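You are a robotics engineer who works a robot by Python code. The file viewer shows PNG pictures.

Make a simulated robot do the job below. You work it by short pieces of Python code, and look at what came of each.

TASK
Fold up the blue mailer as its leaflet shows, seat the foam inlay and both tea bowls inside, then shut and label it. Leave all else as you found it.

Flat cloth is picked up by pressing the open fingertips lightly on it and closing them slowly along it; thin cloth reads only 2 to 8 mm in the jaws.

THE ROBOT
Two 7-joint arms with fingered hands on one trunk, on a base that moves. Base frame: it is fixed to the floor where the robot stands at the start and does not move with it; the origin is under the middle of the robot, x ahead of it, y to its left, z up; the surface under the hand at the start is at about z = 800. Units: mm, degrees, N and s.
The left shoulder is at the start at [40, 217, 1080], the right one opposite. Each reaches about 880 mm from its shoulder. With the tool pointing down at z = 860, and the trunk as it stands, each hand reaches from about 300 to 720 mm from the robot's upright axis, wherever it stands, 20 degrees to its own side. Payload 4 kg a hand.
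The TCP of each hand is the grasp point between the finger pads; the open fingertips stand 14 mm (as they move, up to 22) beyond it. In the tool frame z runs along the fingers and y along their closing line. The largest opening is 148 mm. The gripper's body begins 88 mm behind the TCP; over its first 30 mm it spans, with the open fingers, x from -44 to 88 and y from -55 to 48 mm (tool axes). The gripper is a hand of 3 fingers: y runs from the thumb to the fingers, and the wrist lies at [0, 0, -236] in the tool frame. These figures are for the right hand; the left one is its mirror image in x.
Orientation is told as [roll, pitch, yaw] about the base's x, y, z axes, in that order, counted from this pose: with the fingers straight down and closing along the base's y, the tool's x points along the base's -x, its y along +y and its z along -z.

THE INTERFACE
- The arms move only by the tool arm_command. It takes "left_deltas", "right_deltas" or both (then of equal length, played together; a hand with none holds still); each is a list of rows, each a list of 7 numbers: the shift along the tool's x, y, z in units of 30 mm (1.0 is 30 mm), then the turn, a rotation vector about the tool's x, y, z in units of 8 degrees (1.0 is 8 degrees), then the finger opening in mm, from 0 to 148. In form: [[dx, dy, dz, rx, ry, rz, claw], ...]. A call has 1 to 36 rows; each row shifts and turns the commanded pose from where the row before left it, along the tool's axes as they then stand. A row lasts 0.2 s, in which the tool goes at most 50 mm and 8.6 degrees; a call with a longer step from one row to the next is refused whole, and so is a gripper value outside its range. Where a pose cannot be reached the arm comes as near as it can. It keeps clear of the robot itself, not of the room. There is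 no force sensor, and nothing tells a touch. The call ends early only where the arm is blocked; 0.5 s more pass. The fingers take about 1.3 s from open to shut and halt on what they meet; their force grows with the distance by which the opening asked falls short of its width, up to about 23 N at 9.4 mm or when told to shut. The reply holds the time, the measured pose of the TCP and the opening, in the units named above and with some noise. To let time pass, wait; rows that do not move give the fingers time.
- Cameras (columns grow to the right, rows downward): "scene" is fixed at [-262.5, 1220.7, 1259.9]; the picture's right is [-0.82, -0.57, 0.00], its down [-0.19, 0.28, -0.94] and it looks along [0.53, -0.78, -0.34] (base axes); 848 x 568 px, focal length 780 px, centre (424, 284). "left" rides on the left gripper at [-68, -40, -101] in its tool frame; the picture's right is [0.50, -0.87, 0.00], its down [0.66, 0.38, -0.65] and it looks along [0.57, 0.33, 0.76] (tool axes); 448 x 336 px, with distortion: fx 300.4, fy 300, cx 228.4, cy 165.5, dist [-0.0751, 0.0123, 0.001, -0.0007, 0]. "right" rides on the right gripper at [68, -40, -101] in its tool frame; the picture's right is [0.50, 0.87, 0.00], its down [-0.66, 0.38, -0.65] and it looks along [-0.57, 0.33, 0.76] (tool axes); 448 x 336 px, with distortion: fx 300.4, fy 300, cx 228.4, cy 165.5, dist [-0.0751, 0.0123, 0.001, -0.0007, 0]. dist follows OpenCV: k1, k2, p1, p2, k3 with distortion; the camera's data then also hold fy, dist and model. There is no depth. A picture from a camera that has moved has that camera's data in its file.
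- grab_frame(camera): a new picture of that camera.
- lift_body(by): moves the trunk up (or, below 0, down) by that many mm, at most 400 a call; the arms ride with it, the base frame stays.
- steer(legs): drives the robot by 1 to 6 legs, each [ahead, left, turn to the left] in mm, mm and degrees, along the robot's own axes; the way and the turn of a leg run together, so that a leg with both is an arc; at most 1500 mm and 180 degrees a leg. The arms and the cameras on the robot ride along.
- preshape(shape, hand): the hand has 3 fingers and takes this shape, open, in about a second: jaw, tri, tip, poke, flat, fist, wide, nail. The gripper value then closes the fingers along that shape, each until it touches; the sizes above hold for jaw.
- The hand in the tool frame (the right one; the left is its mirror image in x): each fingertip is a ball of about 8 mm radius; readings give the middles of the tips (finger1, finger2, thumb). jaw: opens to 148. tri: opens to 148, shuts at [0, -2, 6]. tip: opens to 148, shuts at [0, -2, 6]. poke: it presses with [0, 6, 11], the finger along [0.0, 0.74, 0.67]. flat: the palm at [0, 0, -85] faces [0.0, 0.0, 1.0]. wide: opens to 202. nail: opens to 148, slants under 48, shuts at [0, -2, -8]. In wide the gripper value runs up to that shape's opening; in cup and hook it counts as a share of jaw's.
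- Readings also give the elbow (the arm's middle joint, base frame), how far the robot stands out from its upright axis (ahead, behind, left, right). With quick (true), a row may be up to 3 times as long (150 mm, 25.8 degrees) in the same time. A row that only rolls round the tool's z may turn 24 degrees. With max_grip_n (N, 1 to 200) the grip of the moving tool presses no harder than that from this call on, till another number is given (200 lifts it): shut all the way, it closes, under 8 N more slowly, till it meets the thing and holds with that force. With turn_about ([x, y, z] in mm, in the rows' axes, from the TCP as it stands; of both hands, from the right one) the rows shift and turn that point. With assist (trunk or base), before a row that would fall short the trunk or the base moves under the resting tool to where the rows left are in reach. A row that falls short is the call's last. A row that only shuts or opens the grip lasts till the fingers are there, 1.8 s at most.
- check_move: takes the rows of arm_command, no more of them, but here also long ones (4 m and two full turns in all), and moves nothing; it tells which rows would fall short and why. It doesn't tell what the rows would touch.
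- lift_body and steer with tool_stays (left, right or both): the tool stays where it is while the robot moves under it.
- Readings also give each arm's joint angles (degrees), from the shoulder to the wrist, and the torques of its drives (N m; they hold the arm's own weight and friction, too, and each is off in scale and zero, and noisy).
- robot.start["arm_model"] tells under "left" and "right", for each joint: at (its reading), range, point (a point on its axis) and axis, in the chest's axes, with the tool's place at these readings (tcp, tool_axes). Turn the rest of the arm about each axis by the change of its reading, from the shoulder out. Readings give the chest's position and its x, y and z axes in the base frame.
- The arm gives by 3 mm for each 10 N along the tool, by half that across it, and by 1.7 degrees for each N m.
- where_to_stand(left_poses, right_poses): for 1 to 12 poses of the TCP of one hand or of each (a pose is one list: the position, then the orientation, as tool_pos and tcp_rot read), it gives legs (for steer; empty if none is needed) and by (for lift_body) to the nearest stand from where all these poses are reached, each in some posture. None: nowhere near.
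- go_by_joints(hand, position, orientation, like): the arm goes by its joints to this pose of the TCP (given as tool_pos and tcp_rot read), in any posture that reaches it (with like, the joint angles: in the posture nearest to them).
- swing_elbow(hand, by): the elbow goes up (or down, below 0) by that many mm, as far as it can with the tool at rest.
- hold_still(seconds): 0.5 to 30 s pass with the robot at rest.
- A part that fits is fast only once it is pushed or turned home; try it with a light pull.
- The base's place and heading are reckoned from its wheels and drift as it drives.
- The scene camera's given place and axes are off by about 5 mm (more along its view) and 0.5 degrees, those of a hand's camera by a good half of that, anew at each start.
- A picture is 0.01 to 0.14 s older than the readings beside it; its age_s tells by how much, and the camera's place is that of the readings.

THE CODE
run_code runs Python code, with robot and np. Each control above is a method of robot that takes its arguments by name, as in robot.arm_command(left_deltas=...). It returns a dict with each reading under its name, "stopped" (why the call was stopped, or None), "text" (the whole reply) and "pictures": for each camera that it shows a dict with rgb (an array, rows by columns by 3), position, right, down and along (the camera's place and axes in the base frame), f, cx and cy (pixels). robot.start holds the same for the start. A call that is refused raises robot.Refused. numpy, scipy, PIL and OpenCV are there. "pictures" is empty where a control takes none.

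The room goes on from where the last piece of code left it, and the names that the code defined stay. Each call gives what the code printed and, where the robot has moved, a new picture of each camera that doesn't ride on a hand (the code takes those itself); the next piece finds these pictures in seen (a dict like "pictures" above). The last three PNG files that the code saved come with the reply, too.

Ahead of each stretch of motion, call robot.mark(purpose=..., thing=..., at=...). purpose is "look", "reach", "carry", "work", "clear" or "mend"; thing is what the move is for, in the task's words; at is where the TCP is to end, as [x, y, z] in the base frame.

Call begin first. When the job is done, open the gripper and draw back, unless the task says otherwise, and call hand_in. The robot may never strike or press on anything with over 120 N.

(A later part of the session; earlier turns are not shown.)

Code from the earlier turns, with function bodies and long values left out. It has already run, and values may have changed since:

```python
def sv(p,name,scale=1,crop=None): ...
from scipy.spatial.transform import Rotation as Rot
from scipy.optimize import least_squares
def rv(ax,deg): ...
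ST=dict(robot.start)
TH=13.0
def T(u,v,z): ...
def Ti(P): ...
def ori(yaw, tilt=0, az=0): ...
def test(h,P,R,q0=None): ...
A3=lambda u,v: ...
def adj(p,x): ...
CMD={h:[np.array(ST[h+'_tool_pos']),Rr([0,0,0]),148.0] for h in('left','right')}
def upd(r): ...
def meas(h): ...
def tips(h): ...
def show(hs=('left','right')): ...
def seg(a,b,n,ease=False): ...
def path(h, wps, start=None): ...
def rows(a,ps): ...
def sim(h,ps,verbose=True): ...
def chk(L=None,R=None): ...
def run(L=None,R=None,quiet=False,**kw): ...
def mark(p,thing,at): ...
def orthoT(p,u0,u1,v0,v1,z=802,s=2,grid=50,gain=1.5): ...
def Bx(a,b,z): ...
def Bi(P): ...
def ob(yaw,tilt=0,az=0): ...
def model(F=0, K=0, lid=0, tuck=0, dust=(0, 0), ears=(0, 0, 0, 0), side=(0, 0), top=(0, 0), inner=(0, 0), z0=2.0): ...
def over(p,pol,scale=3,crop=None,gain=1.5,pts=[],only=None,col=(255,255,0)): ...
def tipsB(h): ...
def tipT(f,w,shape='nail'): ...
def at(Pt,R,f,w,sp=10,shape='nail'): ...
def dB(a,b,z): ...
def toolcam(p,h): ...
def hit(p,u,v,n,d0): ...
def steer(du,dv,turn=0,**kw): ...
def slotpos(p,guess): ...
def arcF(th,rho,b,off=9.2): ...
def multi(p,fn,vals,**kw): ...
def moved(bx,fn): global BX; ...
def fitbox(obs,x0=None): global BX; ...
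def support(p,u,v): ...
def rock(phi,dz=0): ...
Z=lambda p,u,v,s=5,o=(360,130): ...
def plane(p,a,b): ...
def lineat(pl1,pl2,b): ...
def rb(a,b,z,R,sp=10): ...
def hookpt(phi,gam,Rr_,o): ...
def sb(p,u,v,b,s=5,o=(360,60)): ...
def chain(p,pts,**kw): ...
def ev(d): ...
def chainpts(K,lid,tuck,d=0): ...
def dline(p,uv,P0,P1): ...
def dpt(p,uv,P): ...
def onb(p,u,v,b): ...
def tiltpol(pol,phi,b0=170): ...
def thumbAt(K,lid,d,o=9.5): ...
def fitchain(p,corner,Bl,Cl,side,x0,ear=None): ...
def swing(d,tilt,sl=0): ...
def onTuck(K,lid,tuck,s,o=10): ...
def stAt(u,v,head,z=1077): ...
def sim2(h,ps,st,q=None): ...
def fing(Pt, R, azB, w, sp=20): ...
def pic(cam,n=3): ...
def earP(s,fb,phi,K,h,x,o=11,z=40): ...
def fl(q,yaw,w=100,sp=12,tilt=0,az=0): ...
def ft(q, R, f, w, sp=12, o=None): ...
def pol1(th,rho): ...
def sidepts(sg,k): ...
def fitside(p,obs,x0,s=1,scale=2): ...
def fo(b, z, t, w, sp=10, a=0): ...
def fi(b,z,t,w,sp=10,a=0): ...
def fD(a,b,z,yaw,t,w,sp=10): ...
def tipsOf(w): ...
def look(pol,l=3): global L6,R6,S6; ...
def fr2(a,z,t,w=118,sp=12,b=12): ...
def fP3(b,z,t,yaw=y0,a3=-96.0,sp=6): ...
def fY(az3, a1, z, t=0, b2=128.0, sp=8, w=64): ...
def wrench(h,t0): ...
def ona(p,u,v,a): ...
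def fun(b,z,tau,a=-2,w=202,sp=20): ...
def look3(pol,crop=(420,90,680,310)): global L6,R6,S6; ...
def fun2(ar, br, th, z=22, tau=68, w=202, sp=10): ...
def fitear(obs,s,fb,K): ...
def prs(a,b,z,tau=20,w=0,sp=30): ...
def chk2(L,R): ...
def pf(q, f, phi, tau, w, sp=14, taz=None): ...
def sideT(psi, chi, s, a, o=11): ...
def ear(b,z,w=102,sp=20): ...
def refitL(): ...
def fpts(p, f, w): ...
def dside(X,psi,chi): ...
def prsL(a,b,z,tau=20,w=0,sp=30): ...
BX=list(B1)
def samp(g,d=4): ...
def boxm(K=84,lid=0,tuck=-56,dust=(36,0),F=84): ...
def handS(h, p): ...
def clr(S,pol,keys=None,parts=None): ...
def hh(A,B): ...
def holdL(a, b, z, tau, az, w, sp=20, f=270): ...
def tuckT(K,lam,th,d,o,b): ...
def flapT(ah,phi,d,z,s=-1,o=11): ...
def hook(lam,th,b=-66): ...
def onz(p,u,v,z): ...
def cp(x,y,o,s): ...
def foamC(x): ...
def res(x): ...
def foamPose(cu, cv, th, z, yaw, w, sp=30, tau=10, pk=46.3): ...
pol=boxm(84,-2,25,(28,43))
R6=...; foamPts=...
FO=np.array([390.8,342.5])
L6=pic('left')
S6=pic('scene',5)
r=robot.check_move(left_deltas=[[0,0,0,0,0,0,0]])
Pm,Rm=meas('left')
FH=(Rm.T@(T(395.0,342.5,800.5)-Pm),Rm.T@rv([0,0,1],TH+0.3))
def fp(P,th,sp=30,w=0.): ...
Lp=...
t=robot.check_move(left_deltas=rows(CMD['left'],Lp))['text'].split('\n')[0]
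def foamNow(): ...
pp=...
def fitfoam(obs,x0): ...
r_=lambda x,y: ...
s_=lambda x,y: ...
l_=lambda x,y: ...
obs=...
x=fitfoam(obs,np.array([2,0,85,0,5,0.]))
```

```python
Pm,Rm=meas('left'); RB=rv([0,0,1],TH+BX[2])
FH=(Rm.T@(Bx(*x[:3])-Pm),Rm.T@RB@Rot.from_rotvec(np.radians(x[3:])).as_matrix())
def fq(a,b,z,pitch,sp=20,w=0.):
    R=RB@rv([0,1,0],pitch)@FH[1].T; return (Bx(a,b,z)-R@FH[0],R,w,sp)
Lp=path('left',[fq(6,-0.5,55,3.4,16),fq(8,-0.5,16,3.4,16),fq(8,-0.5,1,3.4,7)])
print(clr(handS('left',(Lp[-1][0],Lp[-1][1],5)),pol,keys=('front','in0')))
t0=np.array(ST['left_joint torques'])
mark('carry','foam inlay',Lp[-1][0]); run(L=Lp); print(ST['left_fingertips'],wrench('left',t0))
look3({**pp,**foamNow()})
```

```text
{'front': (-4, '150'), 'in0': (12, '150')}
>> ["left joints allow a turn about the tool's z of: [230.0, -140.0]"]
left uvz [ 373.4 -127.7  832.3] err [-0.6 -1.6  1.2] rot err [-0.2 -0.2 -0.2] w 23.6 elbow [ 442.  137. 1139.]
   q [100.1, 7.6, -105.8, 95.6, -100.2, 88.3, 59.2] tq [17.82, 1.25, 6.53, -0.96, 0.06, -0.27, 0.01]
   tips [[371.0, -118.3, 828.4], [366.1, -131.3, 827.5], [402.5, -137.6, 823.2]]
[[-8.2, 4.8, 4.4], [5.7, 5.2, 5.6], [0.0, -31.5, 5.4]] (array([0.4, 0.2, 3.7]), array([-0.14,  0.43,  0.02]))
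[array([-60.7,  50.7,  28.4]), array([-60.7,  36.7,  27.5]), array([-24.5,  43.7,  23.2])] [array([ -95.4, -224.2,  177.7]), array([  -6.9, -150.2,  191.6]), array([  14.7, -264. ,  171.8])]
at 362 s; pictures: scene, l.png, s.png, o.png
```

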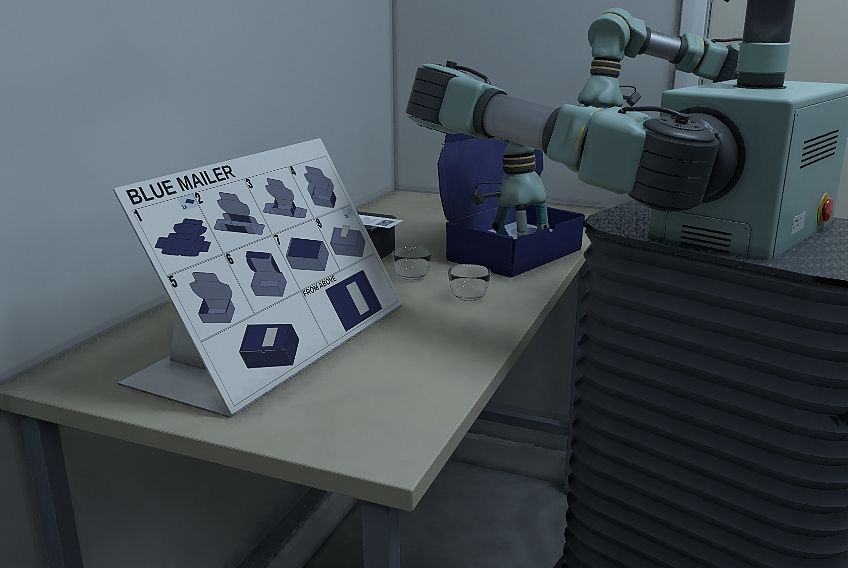

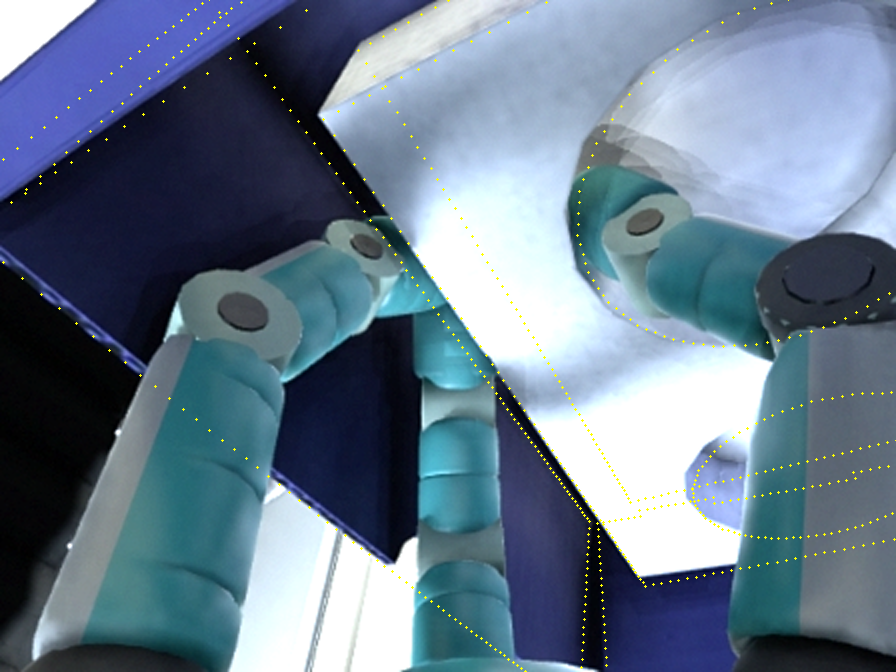

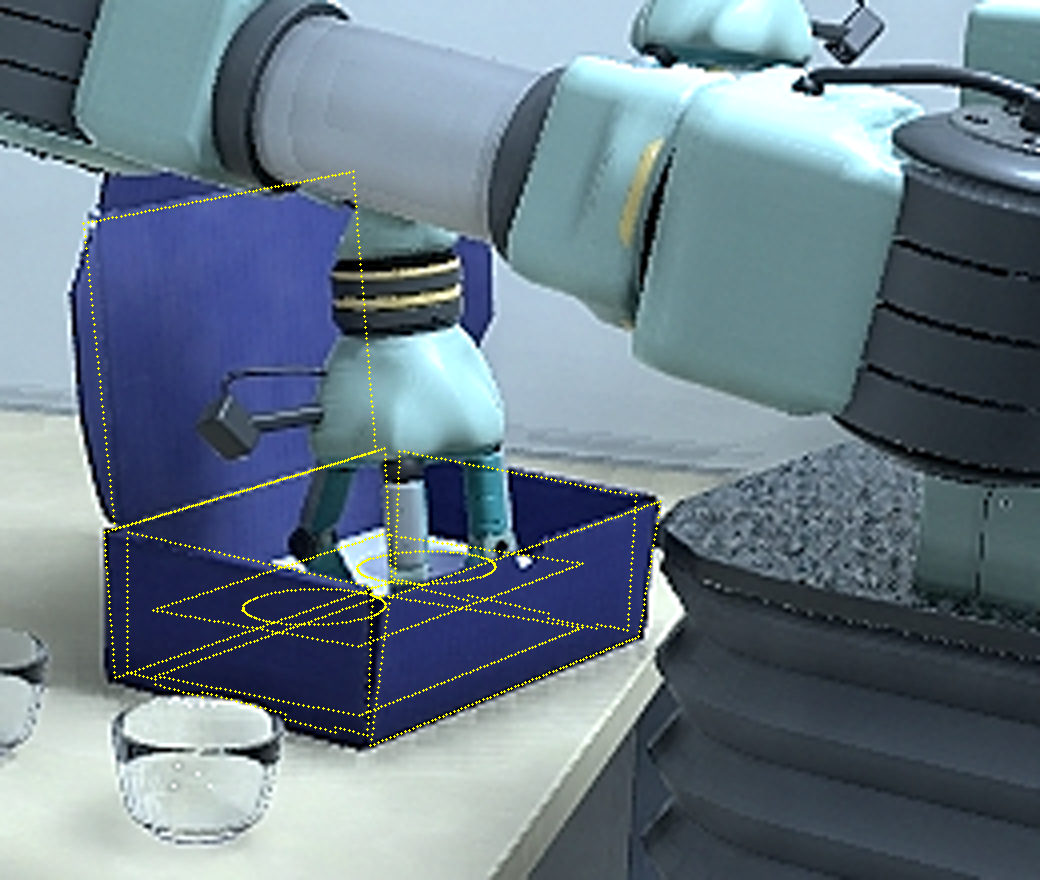

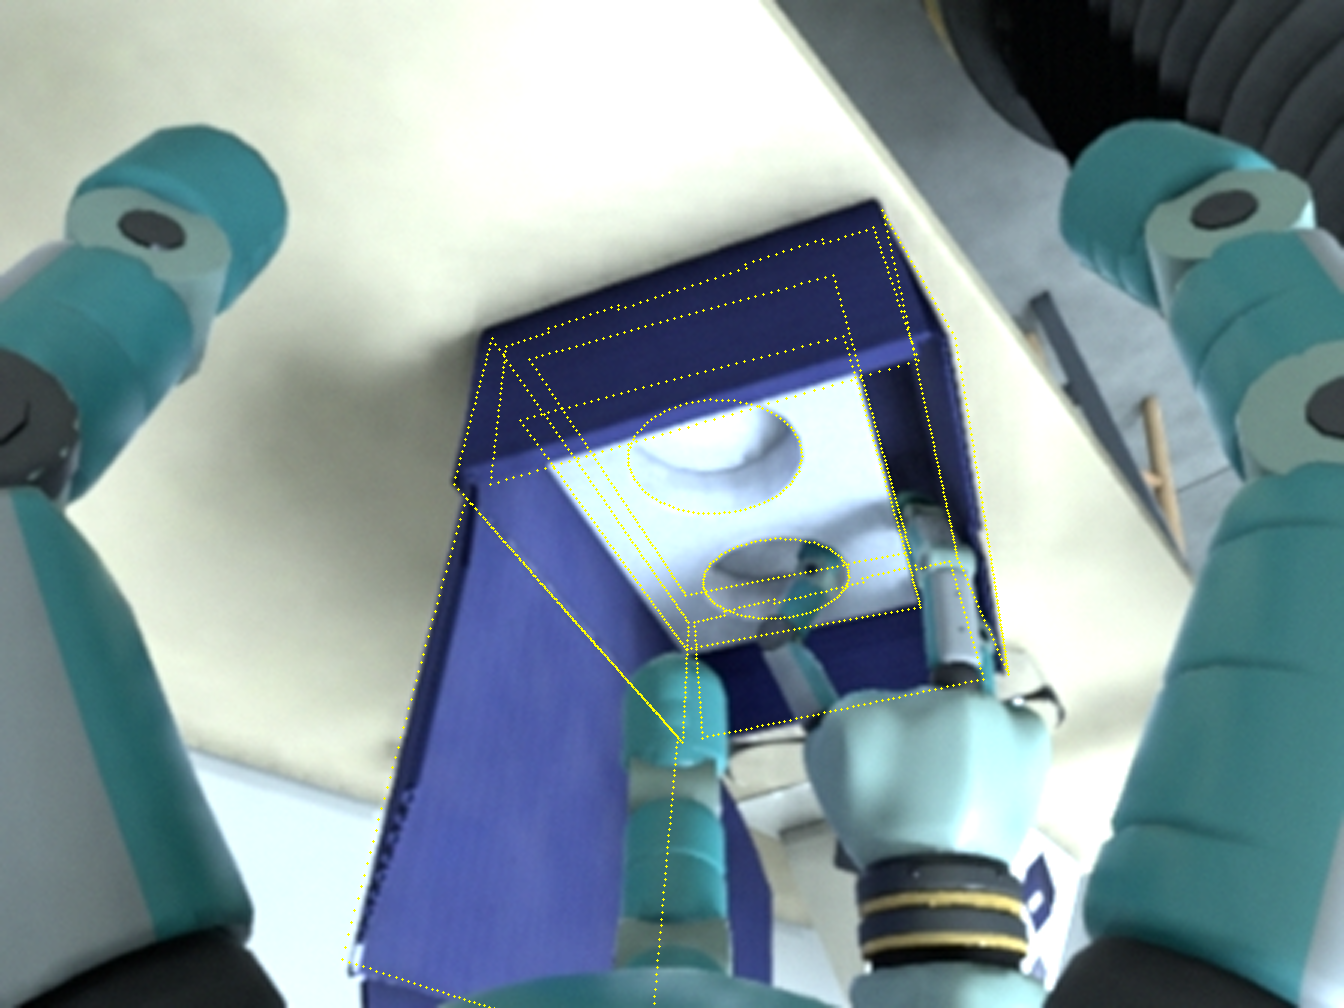

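```python
P0,R0,_=CMD['left']; da_=Bx(1,0,0)-Bx(0,0,0)
R1=ob(92.4,13,180)
Lp=[[P0+[0,0,0.5],Rot.from_rotvec(Rot.from_matrix(R1@R0.T).as_rotvec()*.4).as_matrix()@R0,48.],[P0+[0,0,1.5],R1,48.],[P0+[0,0,2]+da_*1,R1,48.],[P0+[0,0,3]+da_*4,R1,48.]]
Lp+=path('left',[(P0+[0,0,22]+da_*6,R1,48,10),(P0+[0,0,75]+da_*8,ob(92,10,180),48,27)],start=Lp[-1])
mark('clear','foam inlay',Lp[-1][0]); n1=len(Lp)
B2=np.array([419.,68]); B1=np.array([551.,2])
Lq=path('left',[(T(405,-20,918),ob(90,3,180),80,42),(T(*B2,895),ob(90),104,32)],start=Lp[-1])
print([min(clr(handS('left',p),pol,keys=('front','back','lid','tuck','dust','in')).values())[0] for p in Lp+Lq])
t=robot.check_move(left_deltas=rows(CMD['left'],Lp+Lq))['text'].split('\n')[0]; print(t)
if t.startswith('every'):
    run(L=Lp,quiet=True)
    mark('reach','tea bowl',Lq[-1][0]); run(L=Lq)
    S6=pic('scene');L6=pic('left');R6=pic('right')
    def ring(c,r,z): return Bi(np.array([T(c[0]+r*ev(t)[0],c[1]+r*ev(t)[1],z) for t in range(0,360,15)]))
    bw={'a':ring(B2,36.4,845),'b':ring(B1,36.4,845)}
    sv(over(L6,bw,scale=3,gain=1.3,col=(255,0,0)),'l.png'); sv(over(R6,pp,scale=3,gain=1.5),'o.png'); sv(over(S6,{},scale=7,gain=1.5,crop=(380,180,540,310),pts=tipsB('left')),'s.png')
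```

```text
[-5, -5, -4, -1, 1, 3, 7, 24, 20, 19, 28, 30, 48, 71]
every row is in reach
>> ["left joints allow a turn about the tool's z of: [220.0, -120.0]"]
>> ["left joints allow a turn about the tool's z of: [220.0, -160.0]"]
left uvz [419.1  69.4 892.6] err [ 0.1  1.4 -2.4] rot err [ 0.   0.1 -0.1] w 99.9 elbow [ 431.  342. 1190.]
   q [112.6, 39.2, -109.3, 122.7, -105.0, 91.9, 51.3] tq [16.24, -1.41, 7.02, -1.36, 0.12, 0.01, -0.1]
   tips [[409.1, 128.9, 886.3], [373.1, 33.0, 887.1], [475.2, 49.1, 886.3]]
at 366 s; pictures: scene, l.png, o.png, s.png
```

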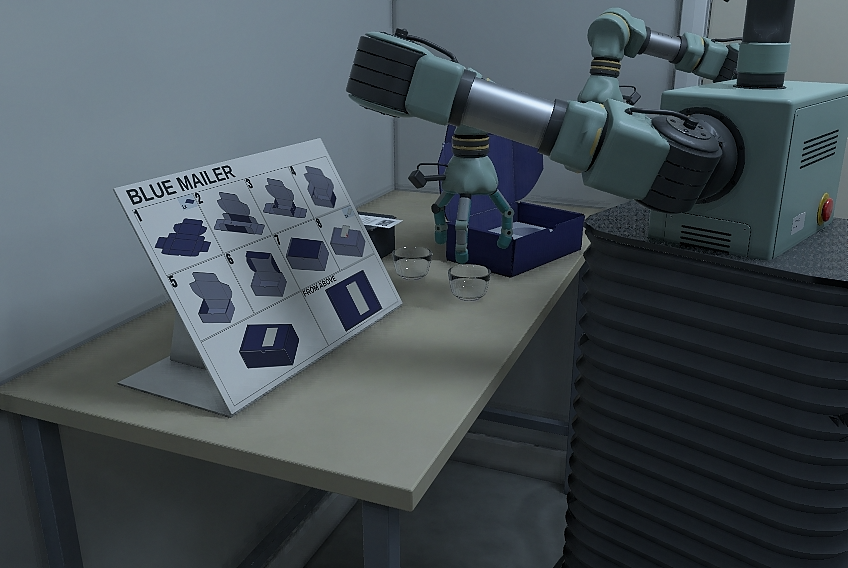

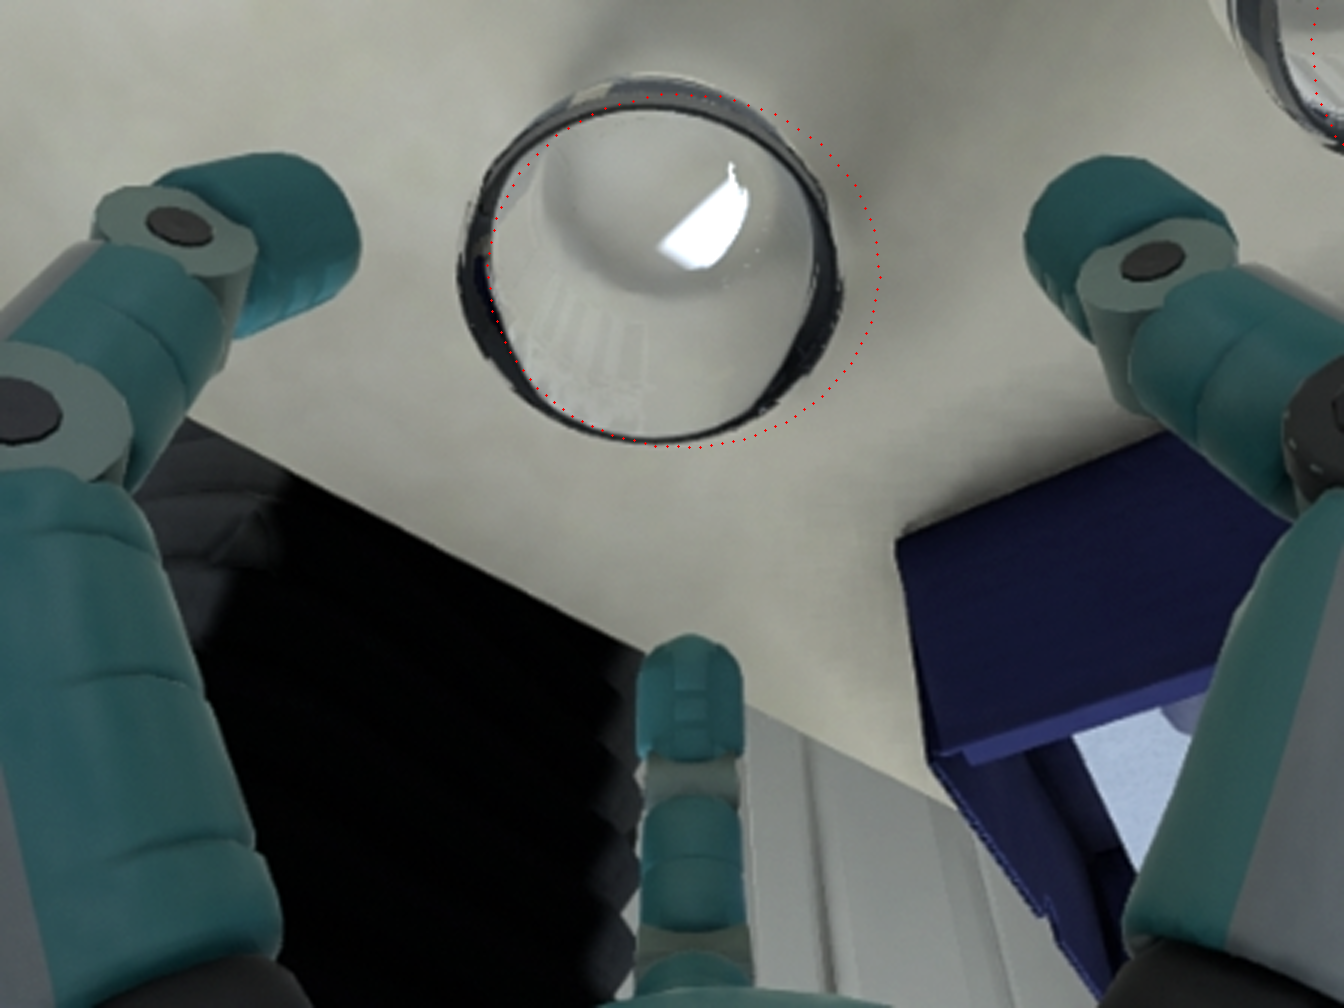

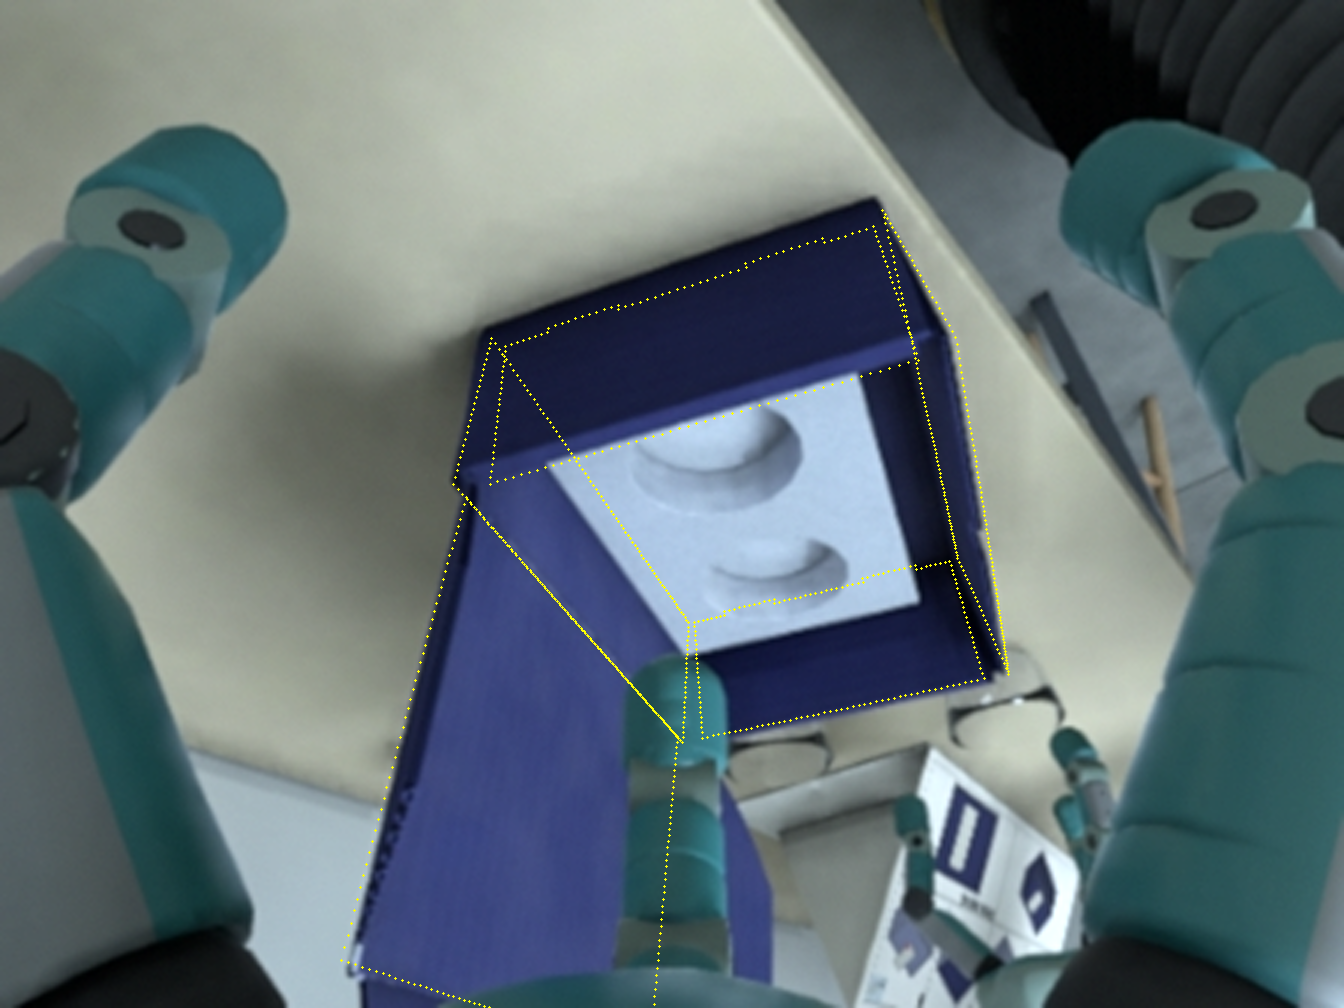

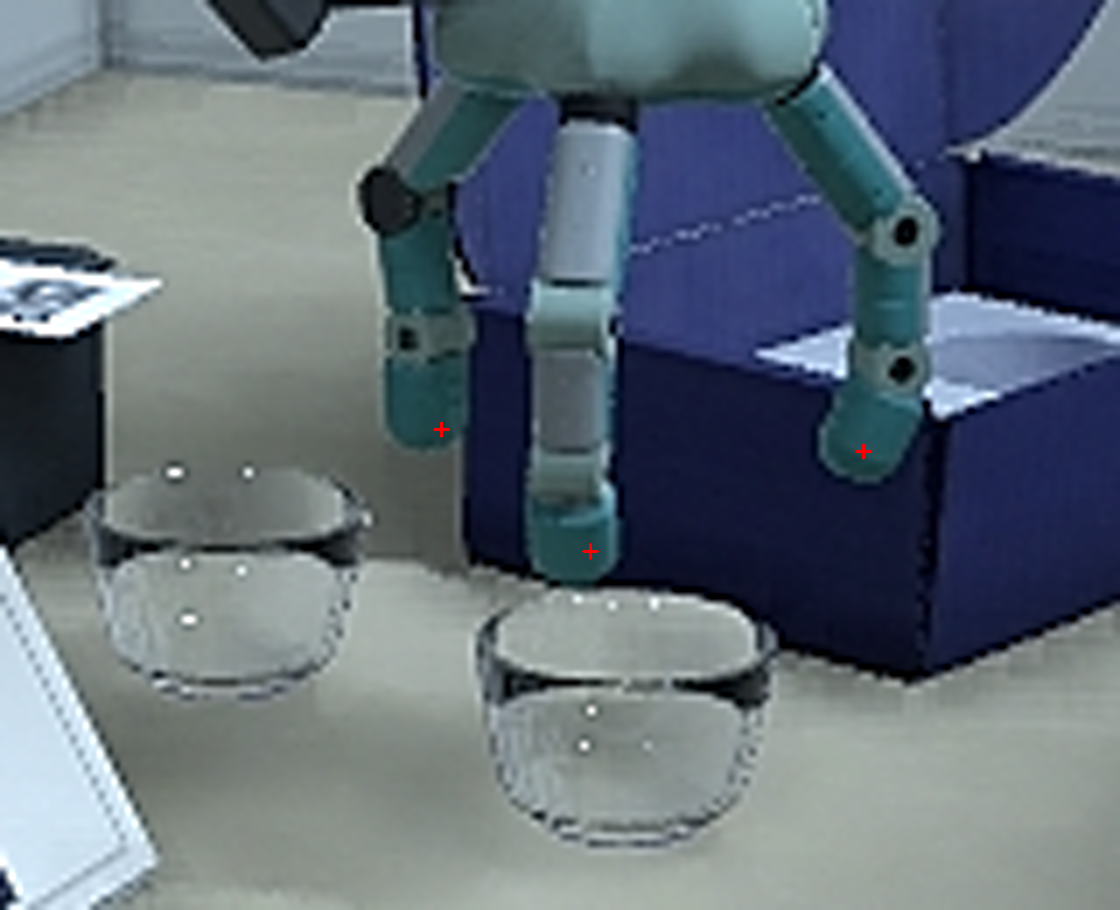

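```python
rim=[(458,275),(470,332),(520,395),(580,432),(655,444),(730,432),(790,390),(830,340),(843,290)]
for z in(843,846,849):
    X=np.array([Ti(onz(L6,*r_(x,y),z))[:2] for x,y in rim]); o=least_squares(lambda c:np.linalg.norm(X-c[:2],axis=1)-c[2],[415,70,35]); print(z,o.x.round(1),o.fun.round(1))
for nm,q in(('FL',(920,603)),('front',(858,376)),('back',(548,465)),('BL',(690,653))): print(nm,Bi(onz(R6,*r_(*q),835.8)).round(1))
for q in[(632,455),(720,513),(802,452)],[(703,582),(775,536),(848,572),(775,617)]: print([Bi(onz(R6,*r_(*k),835.8)).round(1) for k in q])
print([Bi(onz(L6,*r_(*k),z)).round(1) for k,z in[((897,540),801),((928,762),873),((965,762),875)]])
sv(np.clip(R6['rgb']*1.5,0,255),'o.png',8,(170,110,330,240))
```

```text
843 [414.4  72.7  36.2] [-0.2  0.2 -0.2  0.2 -0.1  0.3 -0.6  0.2  0.1]
846 [415.8  73.6  35.5] [-0.2  0.2 -0.2  0.2 -0.1  0.3 -0.6  0.2  0.1]
849 [417.1  74.5  34.8] [-0.2  0.2 -0.2  0.2 -0.1  0.3 -0.6  0.2  0.1]
FL [-51.3  91.8  35.8]
front [-52.6 -72.5  35.8]
back [ 71.2 -73.   35.8]
BL [69.5 88.7 35.8]
[array([ 38.7, -65.4,  35.8]), array([ 18.4, -17. ,  35.8]), array([-23.5, -40.6,  35.8])]
[array([41.8, 29.1, 35.8]), array([ 1.1,  8.3, 35.8]), array([-23.3,  49.6,  35.8]), array([18.9, 73.3, 35.8])]
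[array([-78.8, 119.4,   1. ]), array([-85.4, 115.1,  73. ]), array([-76.9, 113.6,  75. ])]
at 366 s; pictures: o.png
```

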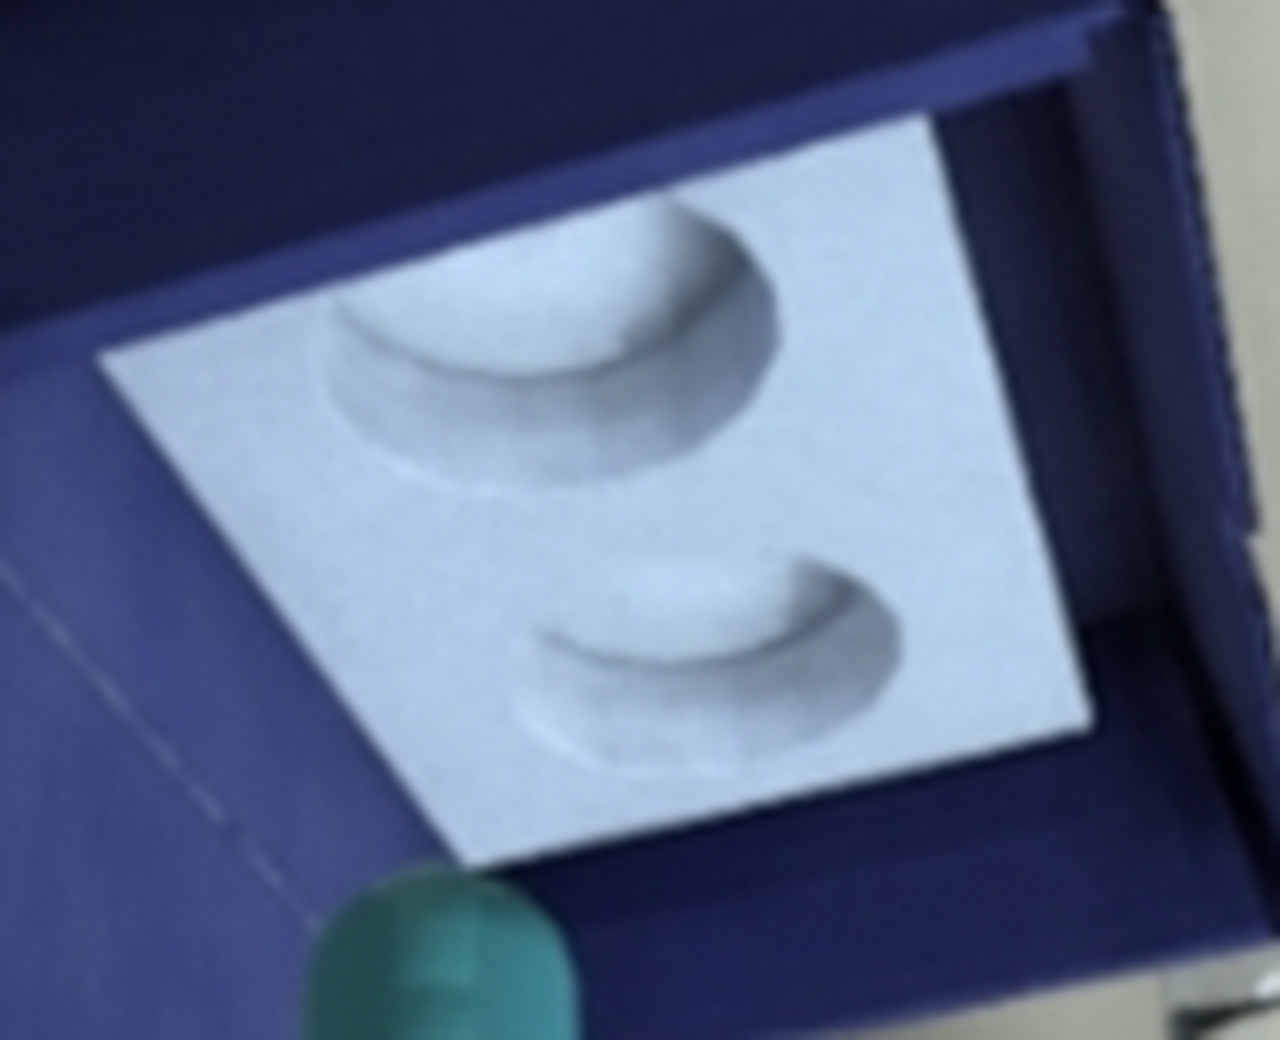

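```python
B2=np.array([414.5,73.3])
g=(T(*B2,844.5),ob(90),100,16)
Lp=path('left',[(T(*B2,868),ob(90),104,16),(g[0],g[1],104,13)])
mark('reach','tea bowl',g[0]); run(L=Lp,max_grip_n=8,quiet=True)
print([Ti(t).round(1) for t in tipsB('left')])
run(L=[[g[0],g[1],40.]]*3)
print(ST['left_fingertips'])
L6=pic('left');S6=pic('scene')
sv(over(L6,{'a':ring(B2,36,845)},scale=2,gain=1.3,col=(255,0,0)),'l.png'); sv(over(S6,{},scale=9,gain=1.5,crop=(420,220,520,310)),'s.png')
```

```text
>> ["left joints allow a turn about the tool's z of: [230.0, -150.0]"]
[array([405.2, 133.6, 836.7]), array([369.2,  37.7, 837.3]), array([471.2,  53.8, 836.5])]
>> ["left joints allow a turn about the tool's z of: [230.0, -150.0]"]
left uvz [415.   74.  842.7] err [ 0.5  0.7 -1.8] rot err [ 0.2  0.2 -0.1] w 63.1 elbow [ 441.  344. 1159.]
   q [107.0, 39.3, -112.4, 124.8, -111.0, 87.2, 56.3] tq [16.0, -0.57, 6.95, 0.07, 0.22, -0.04, -0.02]
   tips [[410.1, 113.3, 836.8], [387.5, 50.6, 836.8], [452.3, 59.4, 836.8]]
[[-35.0, 18.4, 6.0], [31.7, 17.4, 5.9], [0.5, -40.1, 5.8]]
at 369 s; pictures: scene, l.png, s.png
```

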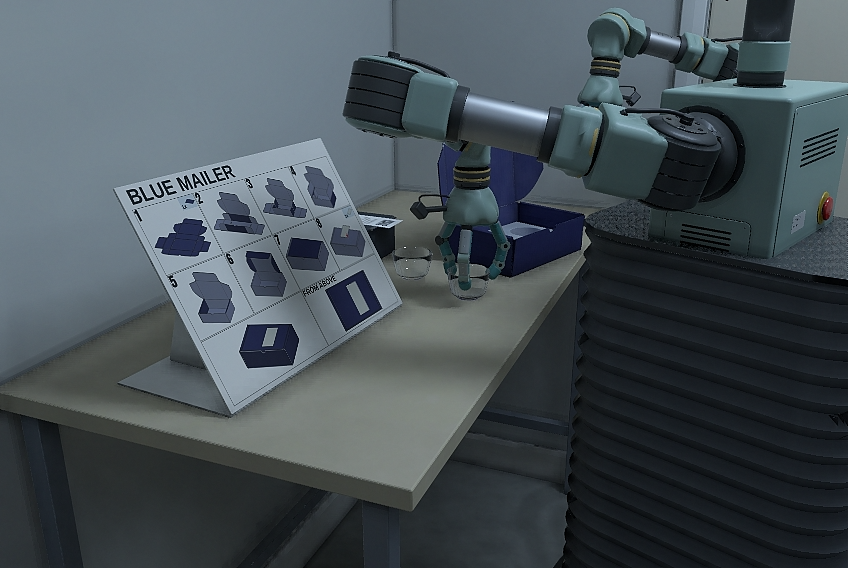

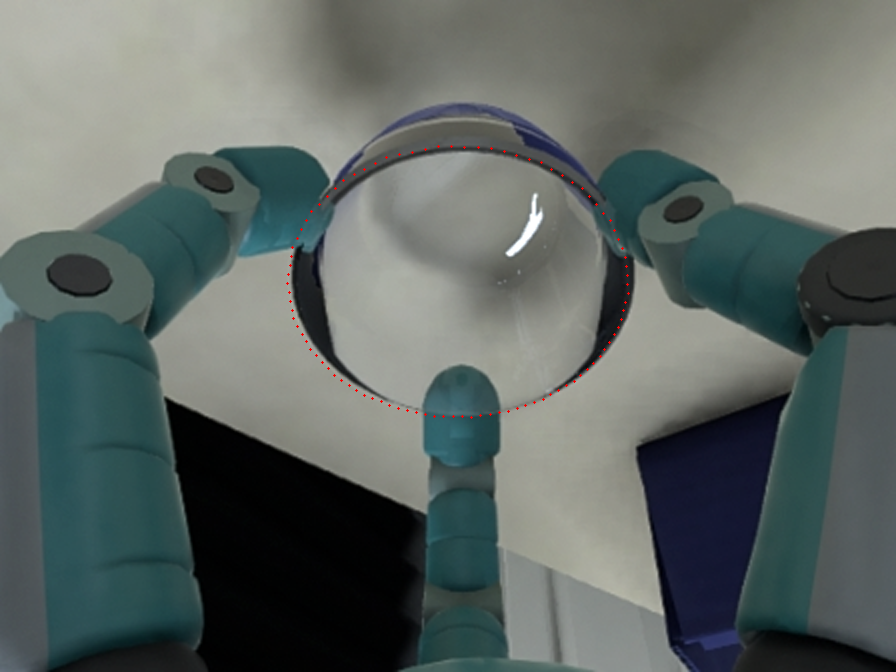

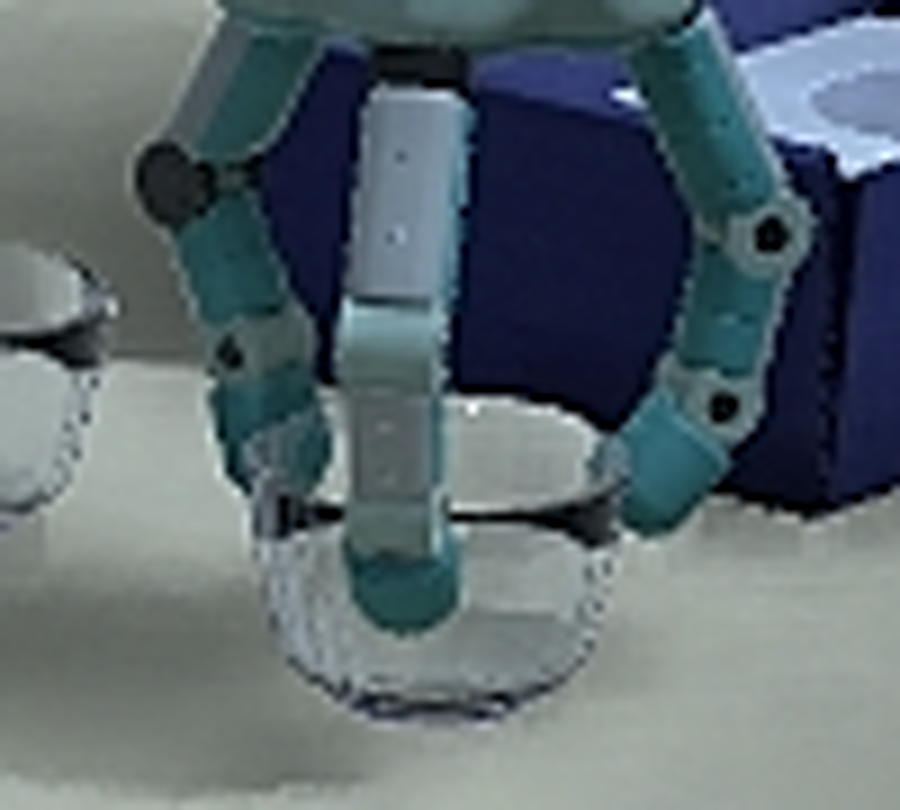

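```python
def cc(X):
    o=least_squares(lambda c:np.linalg.norm(X[:,:2]-c[:2],axis=1)-c[2],[*X[:,:2].mean(0),38]); return o.x
Pm,Rm=meas('left'); c=cc(np.array(tipsB('left'))); BH=np.array([c[0],c[1],800.])-Pm; print(Ti(BH),c[2])
def bp(a,b,z,sp=30,w=40.): return (Bx(a,b,z)-BH,ob(90),w,sp)
s=Bi(Pm+BH); print(s)
Lp=path('left',[bp(s[0],s[1],16,9),bp(s[0]+6,s[1]-12,62,24),bp(-55,190,92,36),bp(-20,60,96,44),bp(4,-30,93,32),bp(8.5,-47,78,18),bp(8.5,-47.5,46,16)])
print([min(clr(handS('left',(p[0],p[1],63)),pol,keys=('front','back','lid','tuck','dust','in')).values())[0] for p in Lp], min(hh(handS('left',(p[0],p[1],63)),handS('right',CMD['right'])) for p in Lp))
t=robot.check_move(left_deltas=rows(CMD['left'],Lp+path('left',[bp(8.5,-47.5,8)],start=Lp[-1])))['text'].split('\n')[0]; print(t,len(Lp))
def ringB(a,b,r,z): return np.array([[a+r*ev(t)[0],b+r*ev(t)[1],z] for t in range(0,360,15)])
if t.startswith('every'):
    mark('carry','tea bowl',bp(8.5,-47.5,10)[0]); run(L=Lp); print(ST['left_fingertips'])
    c=cc(Bi(np.array(tipsB('left')))); z=Bi(meas('left')[0])[2]; print(c,z)
    L6=pic('left');R6=pic('right')
    gg={'p1':ringB(8.5,44.5,34.5,35.8),'p2':ringB(8.5,-48,34.5,35.8),'b':ringB(c[0],c[1],36,z+2.3)}
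    sv(over(L6,gg,scale=3,gain=1.5,col=(255,0,0)),'l.png'); sv(over(R6,gg,scale=7,gain=1.5,crop=(160,100,340,250),col=(255,0,0)),'o.png')
```

```text
[  2.13044204   1.28182596 -42.7       ] 38.61696809555976
[-85.7553035  248.11490759   0.        ]
[78, 80, 80, 80, 63, 57, 44, 45, 47, 49, 42, 34, 26, 23, 20, 18, 17, 15] (40, '30', '150')
every row is in reach 18
>> ["left joints allow a turn about the tool's z of: [210.0, -130.0]"]
left uvz [ 399.5 -237.7  887.8] err [ 0.4 -1.8 -0.9] rot err [ 0.   0.  -0.1] w 63.1 elbow [ 387.   45. 1170.]
   q [105.7, -9.4, -105.7, 69.3, -97.3, 94.4, 45.5] tq [19.05, 3.07, 6.93, -1.66, 0.11, -0.25, -0.04]
   tips [[392.9, -198.6, 882.2], [372.0, -261.2, 881.9], [436.8, -252.3, 882.0]]
[[-34.2, 20.0, 5.6], [31.7, 17.4, 5.9], [0.5, -40.1, 5.8]]
[  9.50602967 -48.96877067  38.68072324] 87.79999999999995
at 373 s; pictures: scene, l.png, o.png
```

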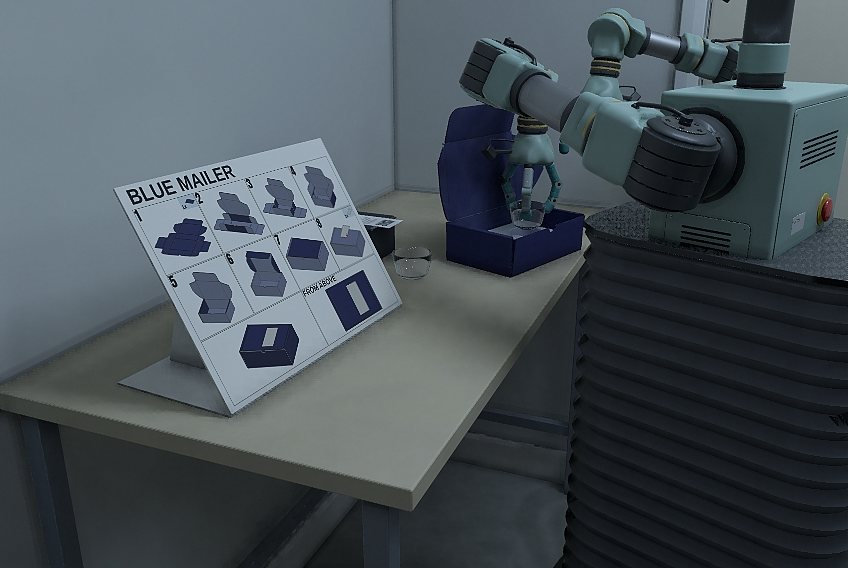

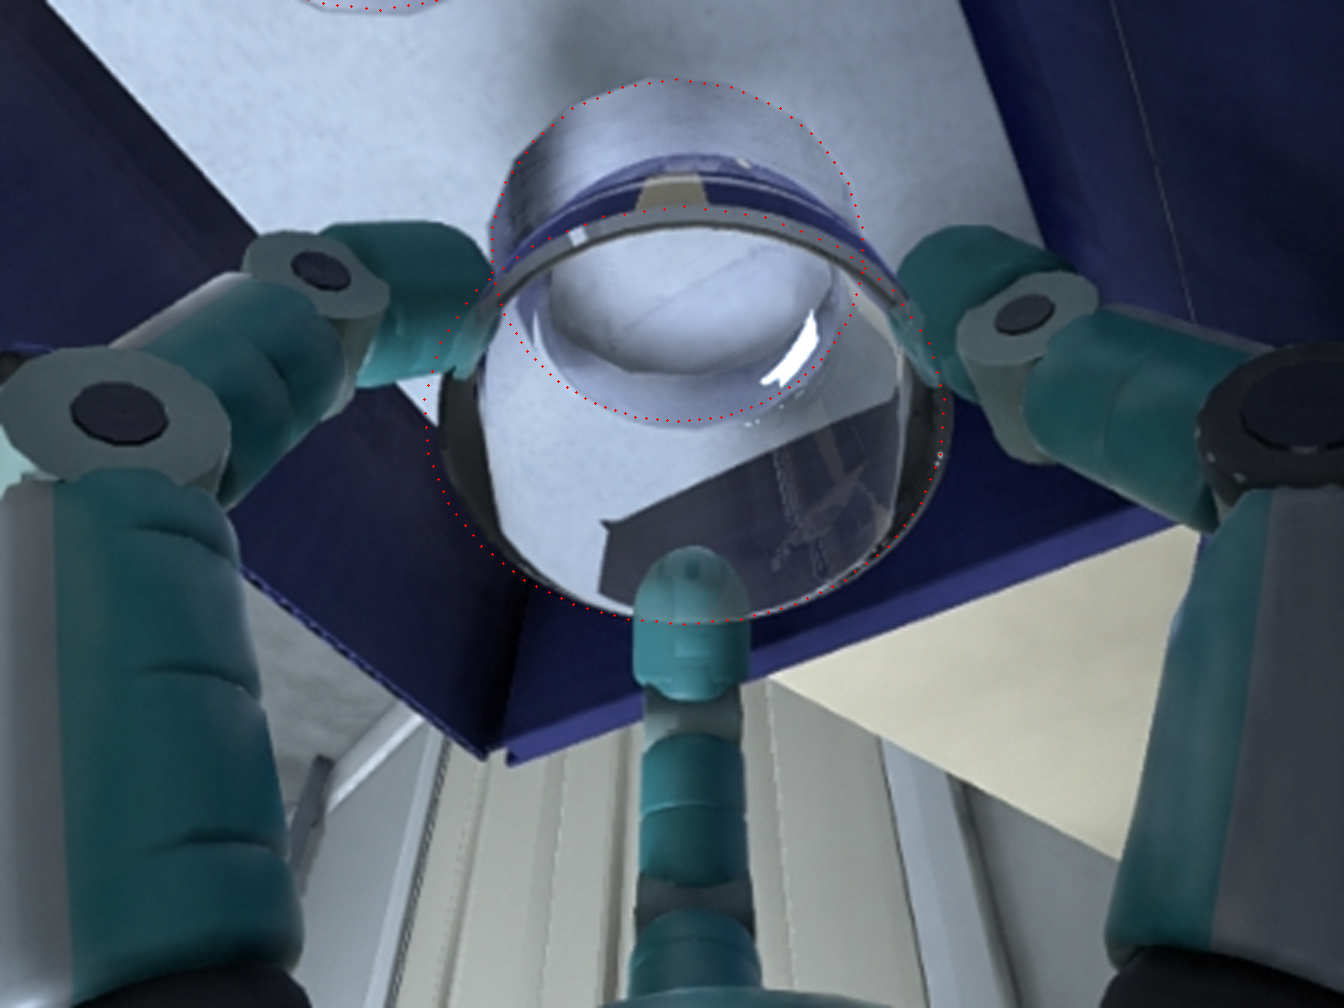

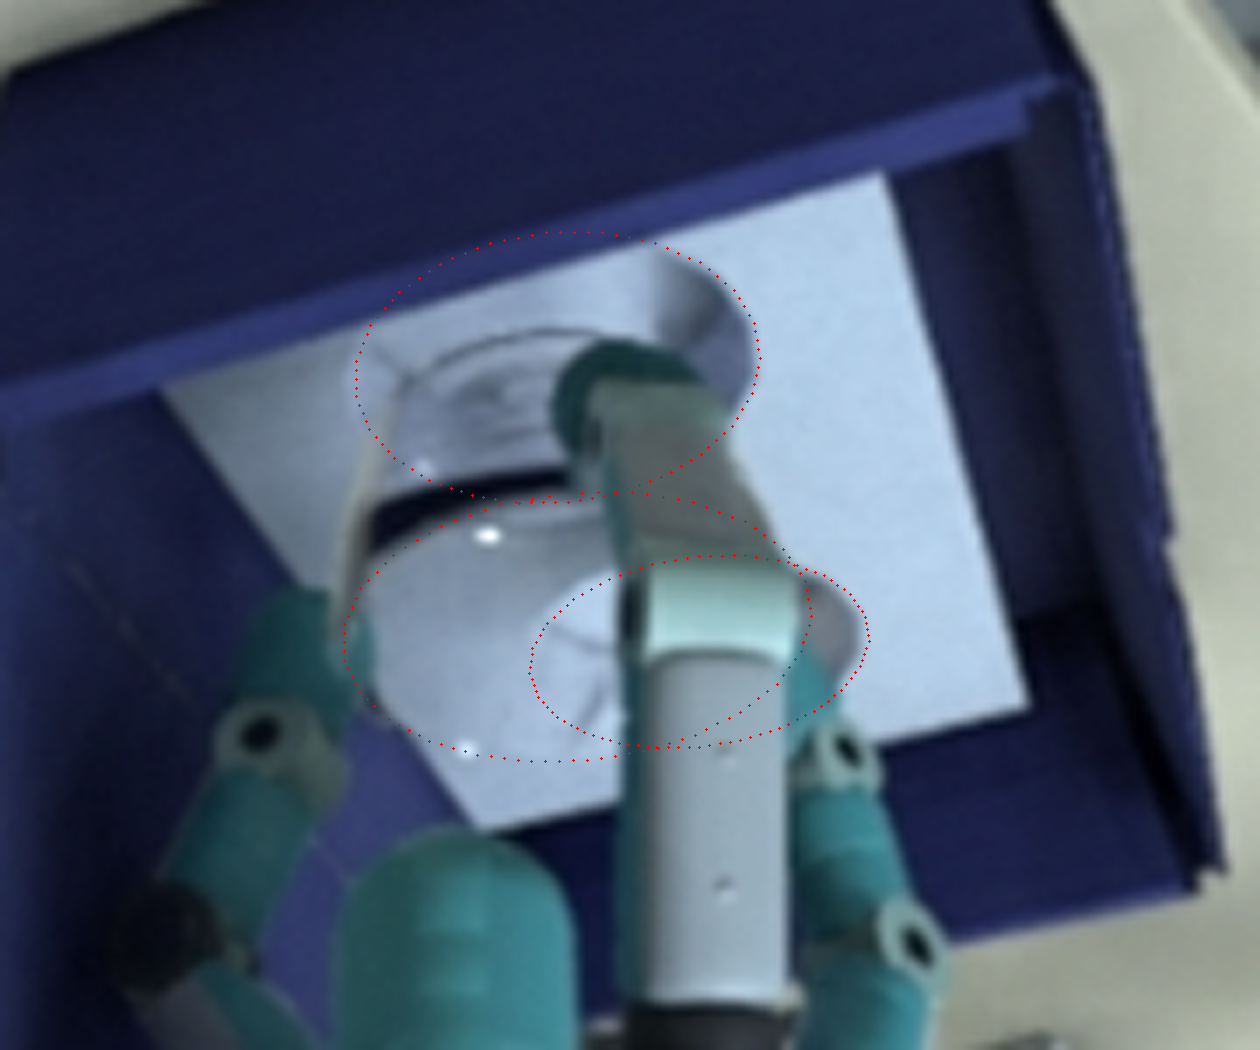

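```python
t0=np.array(ST['left_joint torques'])
Lp=path('left',[bp(6.2,-46.2,34,12),bp(6.2,-46.2,16,10),bp(6.2,-46.2,10.5,6)])
mark('carry','tea bowl',Lp[-1][0]); run(L=Lp); print(ST['left_fingertips'],wrench('left',t0))
c=cc(Bi(np.array(tipsB('left')))); z=Bi(meas('left')[0])[2]; print(c,z)
L6=pic('left');R6=pic('right')
gg={'p1':ringB(8.5,44.5,34.5,35.8),'p2':ringB(8.5,-48,34.5,35.8),'b':ringB(c[0],c[1],36,z+2.3)}
sv(over(L6,gg,scale=3,gain=1.5,col=(255,0,0)),'l.png'); sv(over(R6,gg,scale=7,gain=1.5,crop=(160,100,340,250),col=(255,0,0)),'o.png')
```

```text
>> ["left joints allow a turn about the tool's z of: [220.0, -130.0]"]
left uvz [ 396.5 -235.   852.3] err [-0.9 -1.2 -0.9] rot err [-0.1  0.  -0.1] w 63.1 elbow [ 395.   41. 1147.]
   q [102.2, -9.2, -107.0, 70.8, -99.1, 91.1, 48.4] tq [17.97, 2.98, 5.97, -0.53, 0.02, -0.16, 0.01]
   tips [[390.4, -196.0, 846.6], [367.1, -258.9, 846.5], [434.0, -249.0, 847.2]]
[[-34.4, 19.5, 5.6], [32.7, 19.1, 5.9], [-0.2, -40.0, 5.1]] (array([ 3. , -5.2,  2.8]), array([ 1.06,  0.87, -0.04]))
[  5.14385446 -48.63639791  39.14389316] 52.299999999999955
at 375 s; pictures: scene, l.png, o.png
```

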